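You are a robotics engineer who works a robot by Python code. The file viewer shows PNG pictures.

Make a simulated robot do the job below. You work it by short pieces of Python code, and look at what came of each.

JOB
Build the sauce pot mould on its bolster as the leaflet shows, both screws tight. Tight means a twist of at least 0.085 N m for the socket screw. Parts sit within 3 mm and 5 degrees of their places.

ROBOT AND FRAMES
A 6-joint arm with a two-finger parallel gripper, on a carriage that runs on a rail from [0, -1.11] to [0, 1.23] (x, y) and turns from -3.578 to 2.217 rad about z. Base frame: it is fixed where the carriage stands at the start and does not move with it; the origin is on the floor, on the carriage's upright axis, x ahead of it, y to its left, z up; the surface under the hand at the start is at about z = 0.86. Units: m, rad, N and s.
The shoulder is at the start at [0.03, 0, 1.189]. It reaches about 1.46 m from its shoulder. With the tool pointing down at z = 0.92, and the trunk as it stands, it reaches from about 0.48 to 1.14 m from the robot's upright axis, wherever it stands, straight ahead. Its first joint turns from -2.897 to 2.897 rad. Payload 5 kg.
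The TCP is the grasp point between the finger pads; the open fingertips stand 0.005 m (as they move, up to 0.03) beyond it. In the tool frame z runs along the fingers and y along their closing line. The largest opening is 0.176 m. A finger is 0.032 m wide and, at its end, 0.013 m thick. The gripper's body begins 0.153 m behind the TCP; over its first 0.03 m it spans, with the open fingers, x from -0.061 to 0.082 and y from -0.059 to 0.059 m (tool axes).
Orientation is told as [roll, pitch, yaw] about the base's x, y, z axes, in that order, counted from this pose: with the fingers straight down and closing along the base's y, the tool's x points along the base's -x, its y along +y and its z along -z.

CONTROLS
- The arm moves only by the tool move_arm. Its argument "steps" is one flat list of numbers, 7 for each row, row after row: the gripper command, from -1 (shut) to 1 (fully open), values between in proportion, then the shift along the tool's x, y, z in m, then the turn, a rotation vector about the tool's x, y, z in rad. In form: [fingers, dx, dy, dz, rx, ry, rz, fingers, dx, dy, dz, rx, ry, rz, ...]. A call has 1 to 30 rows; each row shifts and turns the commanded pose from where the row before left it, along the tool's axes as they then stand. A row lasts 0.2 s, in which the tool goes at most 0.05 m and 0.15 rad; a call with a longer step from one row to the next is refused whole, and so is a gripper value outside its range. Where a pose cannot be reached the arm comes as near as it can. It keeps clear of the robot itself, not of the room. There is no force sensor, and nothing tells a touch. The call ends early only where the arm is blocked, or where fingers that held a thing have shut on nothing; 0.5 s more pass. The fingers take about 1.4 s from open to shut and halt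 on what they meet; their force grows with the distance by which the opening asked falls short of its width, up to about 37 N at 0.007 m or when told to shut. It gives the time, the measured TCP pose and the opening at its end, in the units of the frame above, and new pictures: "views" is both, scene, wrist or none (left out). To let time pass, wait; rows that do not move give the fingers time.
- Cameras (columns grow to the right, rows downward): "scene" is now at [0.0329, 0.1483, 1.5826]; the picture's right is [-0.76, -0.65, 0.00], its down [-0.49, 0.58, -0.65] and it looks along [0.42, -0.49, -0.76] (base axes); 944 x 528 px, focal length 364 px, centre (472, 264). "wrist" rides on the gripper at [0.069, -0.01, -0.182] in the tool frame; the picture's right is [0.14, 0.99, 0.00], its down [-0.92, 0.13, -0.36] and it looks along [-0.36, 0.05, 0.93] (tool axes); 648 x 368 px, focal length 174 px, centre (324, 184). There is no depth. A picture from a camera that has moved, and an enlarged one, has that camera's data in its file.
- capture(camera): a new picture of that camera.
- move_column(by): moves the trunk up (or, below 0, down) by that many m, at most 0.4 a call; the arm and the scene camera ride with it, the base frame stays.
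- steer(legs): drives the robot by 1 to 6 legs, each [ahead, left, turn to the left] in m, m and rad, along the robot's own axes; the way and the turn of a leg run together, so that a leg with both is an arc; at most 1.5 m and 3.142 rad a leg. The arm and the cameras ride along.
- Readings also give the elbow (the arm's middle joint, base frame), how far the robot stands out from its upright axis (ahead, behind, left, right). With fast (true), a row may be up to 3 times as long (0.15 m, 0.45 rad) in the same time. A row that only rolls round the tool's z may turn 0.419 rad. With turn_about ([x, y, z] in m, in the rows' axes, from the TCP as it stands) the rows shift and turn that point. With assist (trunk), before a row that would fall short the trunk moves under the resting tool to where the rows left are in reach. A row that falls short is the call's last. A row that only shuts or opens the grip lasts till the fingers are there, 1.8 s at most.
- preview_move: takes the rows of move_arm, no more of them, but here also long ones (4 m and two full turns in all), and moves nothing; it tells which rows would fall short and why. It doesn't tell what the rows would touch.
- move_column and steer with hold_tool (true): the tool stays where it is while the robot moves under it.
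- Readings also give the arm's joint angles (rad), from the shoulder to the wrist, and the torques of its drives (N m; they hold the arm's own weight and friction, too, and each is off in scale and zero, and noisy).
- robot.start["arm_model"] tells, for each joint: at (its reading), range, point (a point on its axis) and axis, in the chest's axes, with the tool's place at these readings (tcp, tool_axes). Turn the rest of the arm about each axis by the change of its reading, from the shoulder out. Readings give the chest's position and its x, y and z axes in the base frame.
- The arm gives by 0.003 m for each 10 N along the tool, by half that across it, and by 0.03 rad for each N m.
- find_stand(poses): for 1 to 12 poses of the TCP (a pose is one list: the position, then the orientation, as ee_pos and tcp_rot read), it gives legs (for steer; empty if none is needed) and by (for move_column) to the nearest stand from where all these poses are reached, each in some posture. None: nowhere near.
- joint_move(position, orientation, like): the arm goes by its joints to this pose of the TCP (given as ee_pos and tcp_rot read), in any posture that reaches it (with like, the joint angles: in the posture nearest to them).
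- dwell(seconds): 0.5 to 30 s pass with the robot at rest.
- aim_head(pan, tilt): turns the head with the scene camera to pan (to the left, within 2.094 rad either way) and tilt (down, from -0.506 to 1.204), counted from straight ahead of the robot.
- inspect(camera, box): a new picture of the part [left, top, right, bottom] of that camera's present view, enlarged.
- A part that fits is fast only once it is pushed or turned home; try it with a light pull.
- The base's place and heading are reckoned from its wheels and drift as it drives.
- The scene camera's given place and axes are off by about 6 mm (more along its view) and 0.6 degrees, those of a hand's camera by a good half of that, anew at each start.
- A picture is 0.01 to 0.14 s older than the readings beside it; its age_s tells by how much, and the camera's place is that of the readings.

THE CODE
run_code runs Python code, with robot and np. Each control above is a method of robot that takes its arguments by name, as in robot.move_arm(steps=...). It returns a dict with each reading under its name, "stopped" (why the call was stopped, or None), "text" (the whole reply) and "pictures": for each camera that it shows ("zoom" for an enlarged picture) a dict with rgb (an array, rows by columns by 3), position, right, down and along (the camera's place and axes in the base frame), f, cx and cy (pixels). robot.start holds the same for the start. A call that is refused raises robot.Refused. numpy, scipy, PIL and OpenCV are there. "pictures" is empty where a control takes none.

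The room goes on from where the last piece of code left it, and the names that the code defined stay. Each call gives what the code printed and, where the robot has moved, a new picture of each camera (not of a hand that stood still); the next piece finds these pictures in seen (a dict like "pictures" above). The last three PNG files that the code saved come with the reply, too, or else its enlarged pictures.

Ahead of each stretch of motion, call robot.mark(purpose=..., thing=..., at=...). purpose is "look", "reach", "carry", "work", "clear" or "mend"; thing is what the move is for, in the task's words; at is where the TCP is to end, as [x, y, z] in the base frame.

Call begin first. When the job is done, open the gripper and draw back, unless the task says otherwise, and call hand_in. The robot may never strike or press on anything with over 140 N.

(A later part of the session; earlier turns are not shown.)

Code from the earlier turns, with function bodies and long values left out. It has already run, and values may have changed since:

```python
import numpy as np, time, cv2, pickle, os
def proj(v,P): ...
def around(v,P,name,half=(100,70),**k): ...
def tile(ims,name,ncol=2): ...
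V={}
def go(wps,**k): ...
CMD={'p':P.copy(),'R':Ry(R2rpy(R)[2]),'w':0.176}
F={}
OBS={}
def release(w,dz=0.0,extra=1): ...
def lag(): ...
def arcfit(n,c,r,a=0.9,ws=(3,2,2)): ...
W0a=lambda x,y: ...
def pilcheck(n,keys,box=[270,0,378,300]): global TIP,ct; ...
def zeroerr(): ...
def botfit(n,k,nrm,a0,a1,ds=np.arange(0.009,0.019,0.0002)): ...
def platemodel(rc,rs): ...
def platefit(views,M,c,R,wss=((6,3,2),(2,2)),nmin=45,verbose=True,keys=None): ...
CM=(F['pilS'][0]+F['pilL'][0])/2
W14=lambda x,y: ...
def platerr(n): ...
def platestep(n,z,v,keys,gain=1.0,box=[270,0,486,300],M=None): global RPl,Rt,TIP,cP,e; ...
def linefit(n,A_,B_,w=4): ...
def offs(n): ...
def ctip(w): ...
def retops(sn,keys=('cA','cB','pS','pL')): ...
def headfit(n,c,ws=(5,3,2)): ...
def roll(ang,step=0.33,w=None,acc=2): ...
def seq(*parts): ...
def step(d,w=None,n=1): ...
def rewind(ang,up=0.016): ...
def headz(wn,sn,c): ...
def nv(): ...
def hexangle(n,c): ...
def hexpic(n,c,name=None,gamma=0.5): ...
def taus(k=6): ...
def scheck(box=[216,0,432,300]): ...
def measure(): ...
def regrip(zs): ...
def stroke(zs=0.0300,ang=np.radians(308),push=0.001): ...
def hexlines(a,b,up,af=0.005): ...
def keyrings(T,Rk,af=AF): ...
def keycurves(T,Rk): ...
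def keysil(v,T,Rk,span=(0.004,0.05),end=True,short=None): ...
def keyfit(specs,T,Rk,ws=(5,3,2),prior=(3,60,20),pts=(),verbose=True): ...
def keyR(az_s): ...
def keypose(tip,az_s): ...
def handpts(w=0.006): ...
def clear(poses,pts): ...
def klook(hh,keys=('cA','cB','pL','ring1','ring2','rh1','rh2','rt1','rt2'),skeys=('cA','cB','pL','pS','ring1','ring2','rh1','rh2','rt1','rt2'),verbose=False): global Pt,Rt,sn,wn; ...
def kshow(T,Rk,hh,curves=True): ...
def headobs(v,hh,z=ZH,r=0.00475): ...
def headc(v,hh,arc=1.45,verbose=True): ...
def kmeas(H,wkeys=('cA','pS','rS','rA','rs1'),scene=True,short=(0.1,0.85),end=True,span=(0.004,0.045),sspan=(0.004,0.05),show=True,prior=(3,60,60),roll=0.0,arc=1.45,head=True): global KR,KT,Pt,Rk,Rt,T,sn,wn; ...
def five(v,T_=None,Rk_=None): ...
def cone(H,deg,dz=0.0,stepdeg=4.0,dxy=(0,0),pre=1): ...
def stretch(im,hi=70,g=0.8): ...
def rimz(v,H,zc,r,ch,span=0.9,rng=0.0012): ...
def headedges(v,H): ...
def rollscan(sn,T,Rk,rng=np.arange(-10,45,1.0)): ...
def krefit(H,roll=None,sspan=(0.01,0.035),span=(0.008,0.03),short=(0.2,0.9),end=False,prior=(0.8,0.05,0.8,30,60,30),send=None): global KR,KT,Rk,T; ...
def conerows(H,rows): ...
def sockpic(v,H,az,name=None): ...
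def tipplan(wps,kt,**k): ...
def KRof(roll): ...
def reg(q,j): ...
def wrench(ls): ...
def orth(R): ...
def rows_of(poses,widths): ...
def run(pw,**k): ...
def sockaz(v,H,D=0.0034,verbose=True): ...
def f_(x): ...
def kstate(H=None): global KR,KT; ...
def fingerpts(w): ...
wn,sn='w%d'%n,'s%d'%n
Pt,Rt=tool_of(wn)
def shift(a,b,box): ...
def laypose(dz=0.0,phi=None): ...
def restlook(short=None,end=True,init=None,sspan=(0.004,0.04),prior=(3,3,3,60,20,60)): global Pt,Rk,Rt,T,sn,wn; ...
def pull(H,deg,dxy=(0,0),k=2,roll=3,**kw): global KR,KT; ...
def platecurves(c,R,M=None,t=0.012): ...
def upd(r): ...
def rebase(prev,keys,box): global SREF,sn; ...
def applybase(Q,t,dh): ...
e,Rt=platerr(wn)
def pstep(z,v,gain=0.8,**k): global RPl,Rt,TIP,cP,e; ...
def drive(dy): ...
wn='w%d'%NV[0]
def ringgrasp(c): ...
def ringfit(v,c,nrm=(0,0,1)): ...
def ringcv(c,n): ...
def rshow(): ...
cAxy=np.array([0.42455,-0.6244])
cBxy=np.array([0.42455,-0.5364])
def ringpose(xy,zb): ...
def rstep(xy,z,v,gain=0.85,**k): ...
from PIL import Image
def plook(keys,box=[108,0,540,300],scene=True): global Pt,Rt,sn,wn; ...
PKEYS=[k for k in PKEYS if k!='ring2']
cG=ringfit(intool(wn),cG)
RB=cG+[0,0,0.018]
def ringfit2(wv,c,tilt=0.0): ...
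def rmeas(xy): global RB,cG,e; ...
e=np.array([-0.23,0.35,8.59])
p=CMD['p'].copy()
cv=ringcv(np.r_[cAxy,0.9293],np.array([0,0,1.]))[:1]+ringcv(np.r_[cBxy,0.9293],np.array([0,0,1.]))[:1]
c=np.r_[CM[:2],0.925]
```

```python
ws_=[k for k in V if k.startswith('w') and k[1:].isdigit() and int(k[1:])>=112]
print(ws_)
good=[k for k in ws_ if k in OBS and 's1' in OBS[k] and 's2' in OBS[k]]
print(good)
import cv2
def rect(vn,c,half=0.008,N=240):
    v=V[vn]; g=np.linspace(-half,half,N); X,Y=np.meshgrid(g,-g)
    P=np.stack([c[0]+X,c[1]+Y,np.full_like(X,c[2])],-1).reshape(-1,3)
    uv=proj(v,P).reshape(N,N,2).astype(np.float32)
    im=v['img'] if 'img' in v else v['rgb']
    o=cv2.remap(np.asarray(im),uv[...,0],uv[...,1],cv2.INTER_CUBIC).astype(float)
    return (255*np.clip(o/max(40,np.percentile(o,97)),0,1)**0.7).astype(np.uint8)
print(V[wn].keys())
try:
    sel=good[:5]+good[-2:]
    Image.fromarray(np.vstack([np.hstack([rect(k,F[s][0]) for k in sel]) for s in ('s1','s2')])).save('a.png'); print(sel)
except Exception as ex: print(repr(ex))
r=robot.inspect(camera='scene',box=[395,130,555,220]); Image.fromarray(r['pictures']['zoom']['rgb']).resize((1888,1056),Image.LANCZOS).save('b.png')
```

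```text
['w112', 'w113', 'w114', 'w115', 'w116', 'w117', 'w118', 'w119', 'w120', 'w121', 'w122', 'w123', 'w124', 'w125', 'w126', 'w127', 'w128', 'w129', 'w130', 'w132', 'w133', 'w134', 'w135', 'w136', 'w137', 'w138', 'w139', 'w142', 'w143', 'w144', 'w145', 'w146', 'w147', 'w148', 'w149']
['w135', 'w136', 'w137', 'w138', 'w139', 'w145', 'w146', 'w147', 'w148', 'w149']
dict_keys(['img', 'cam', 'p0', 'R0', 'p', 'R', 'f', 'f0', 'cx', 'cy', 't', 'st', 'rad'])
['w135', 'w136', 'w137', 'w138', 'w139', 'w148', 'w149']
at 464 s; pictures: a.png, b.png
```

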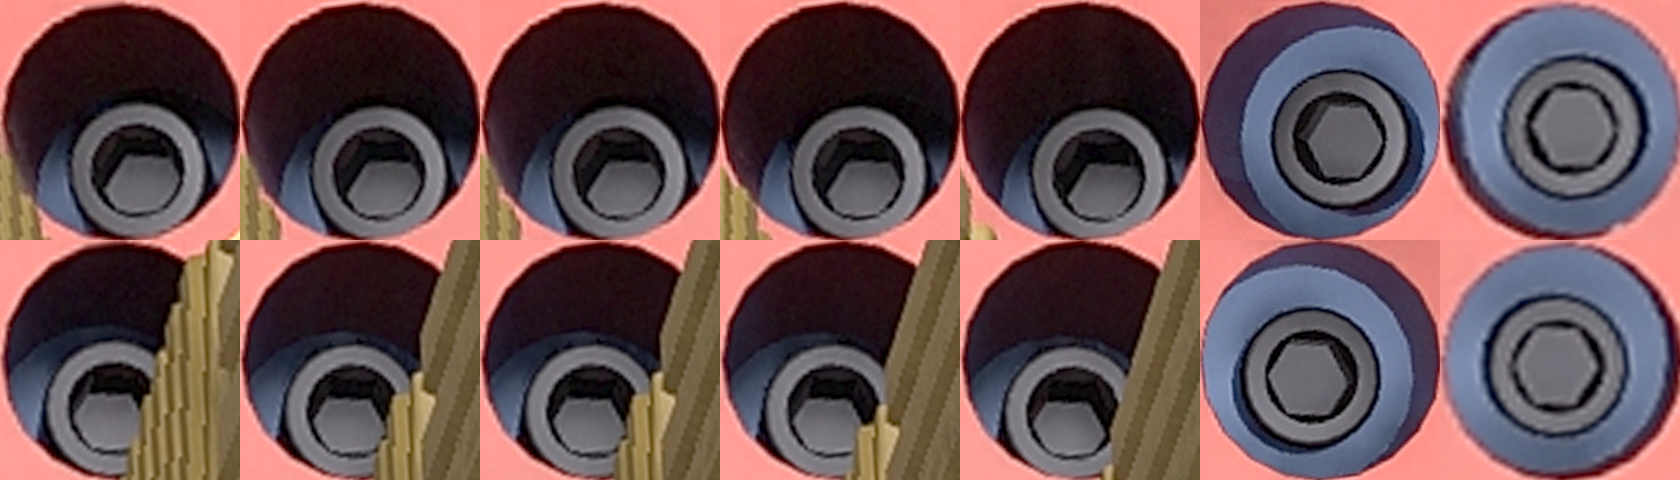

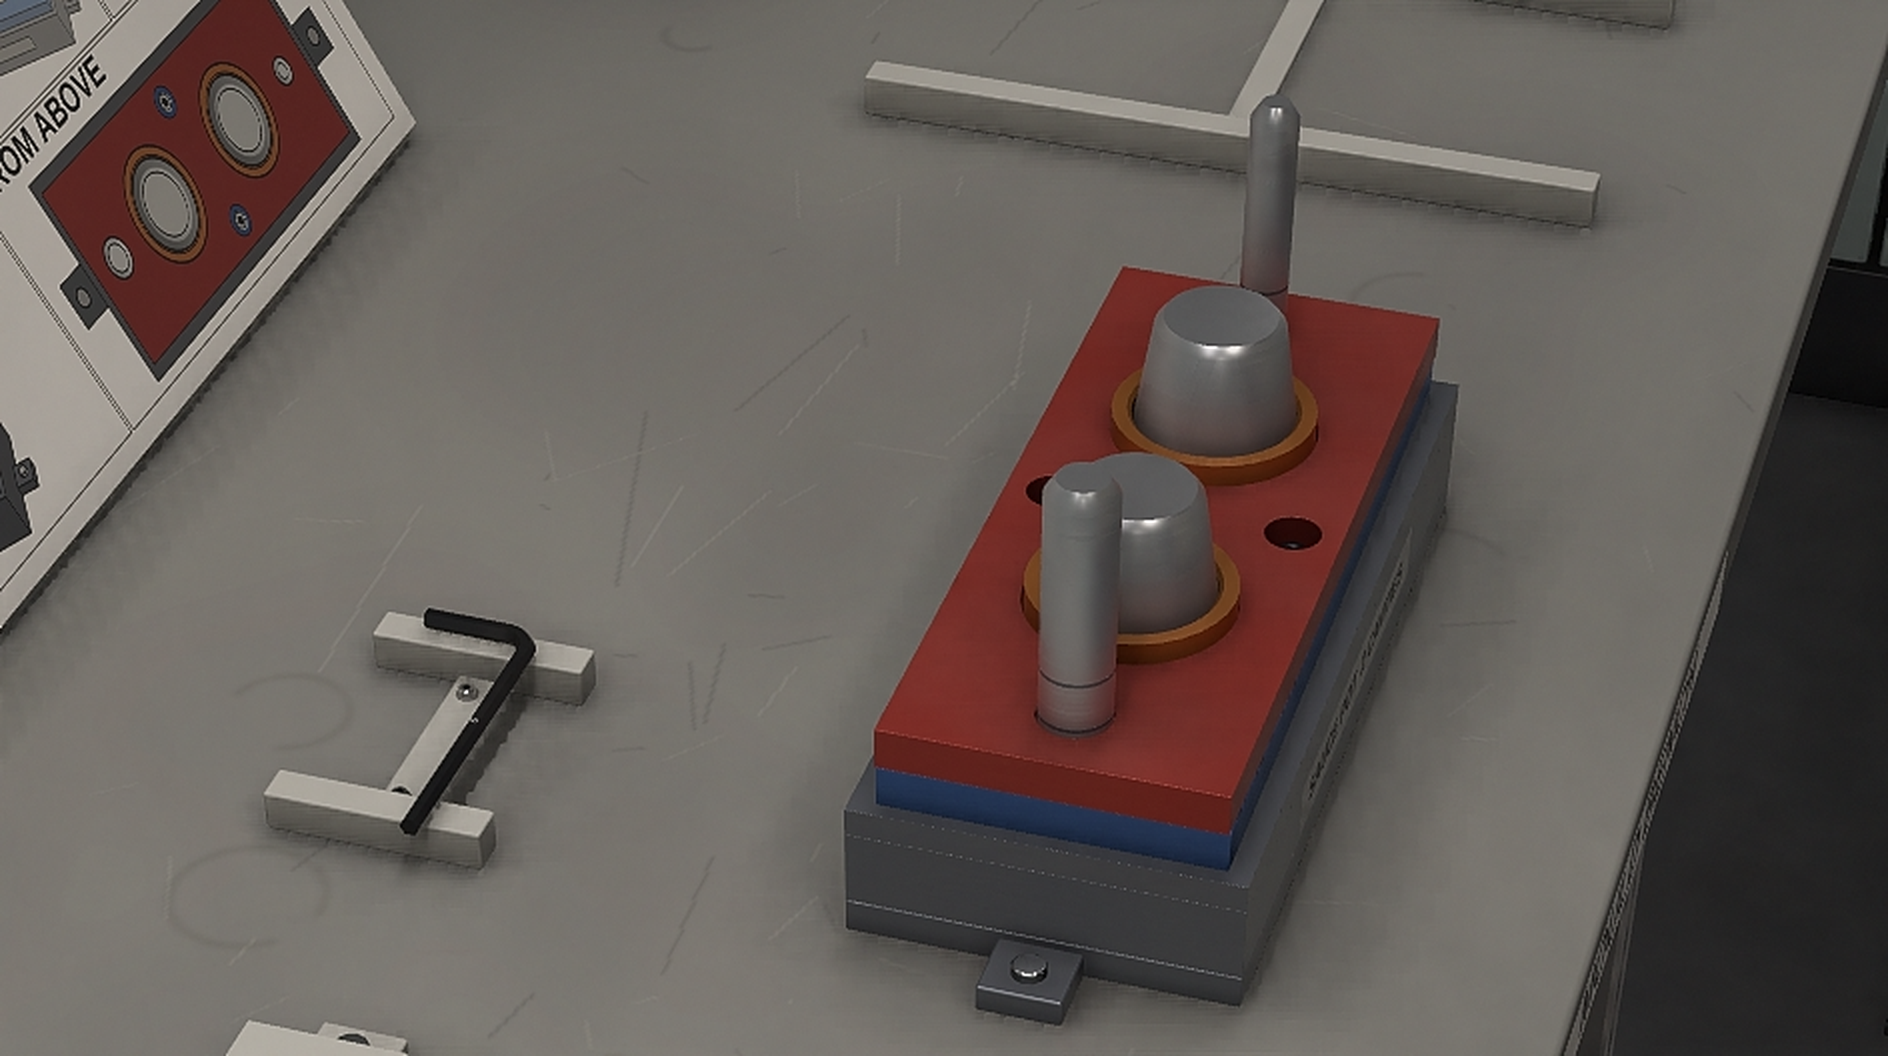

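Request:
hand_in()

```text
Handed in.
```

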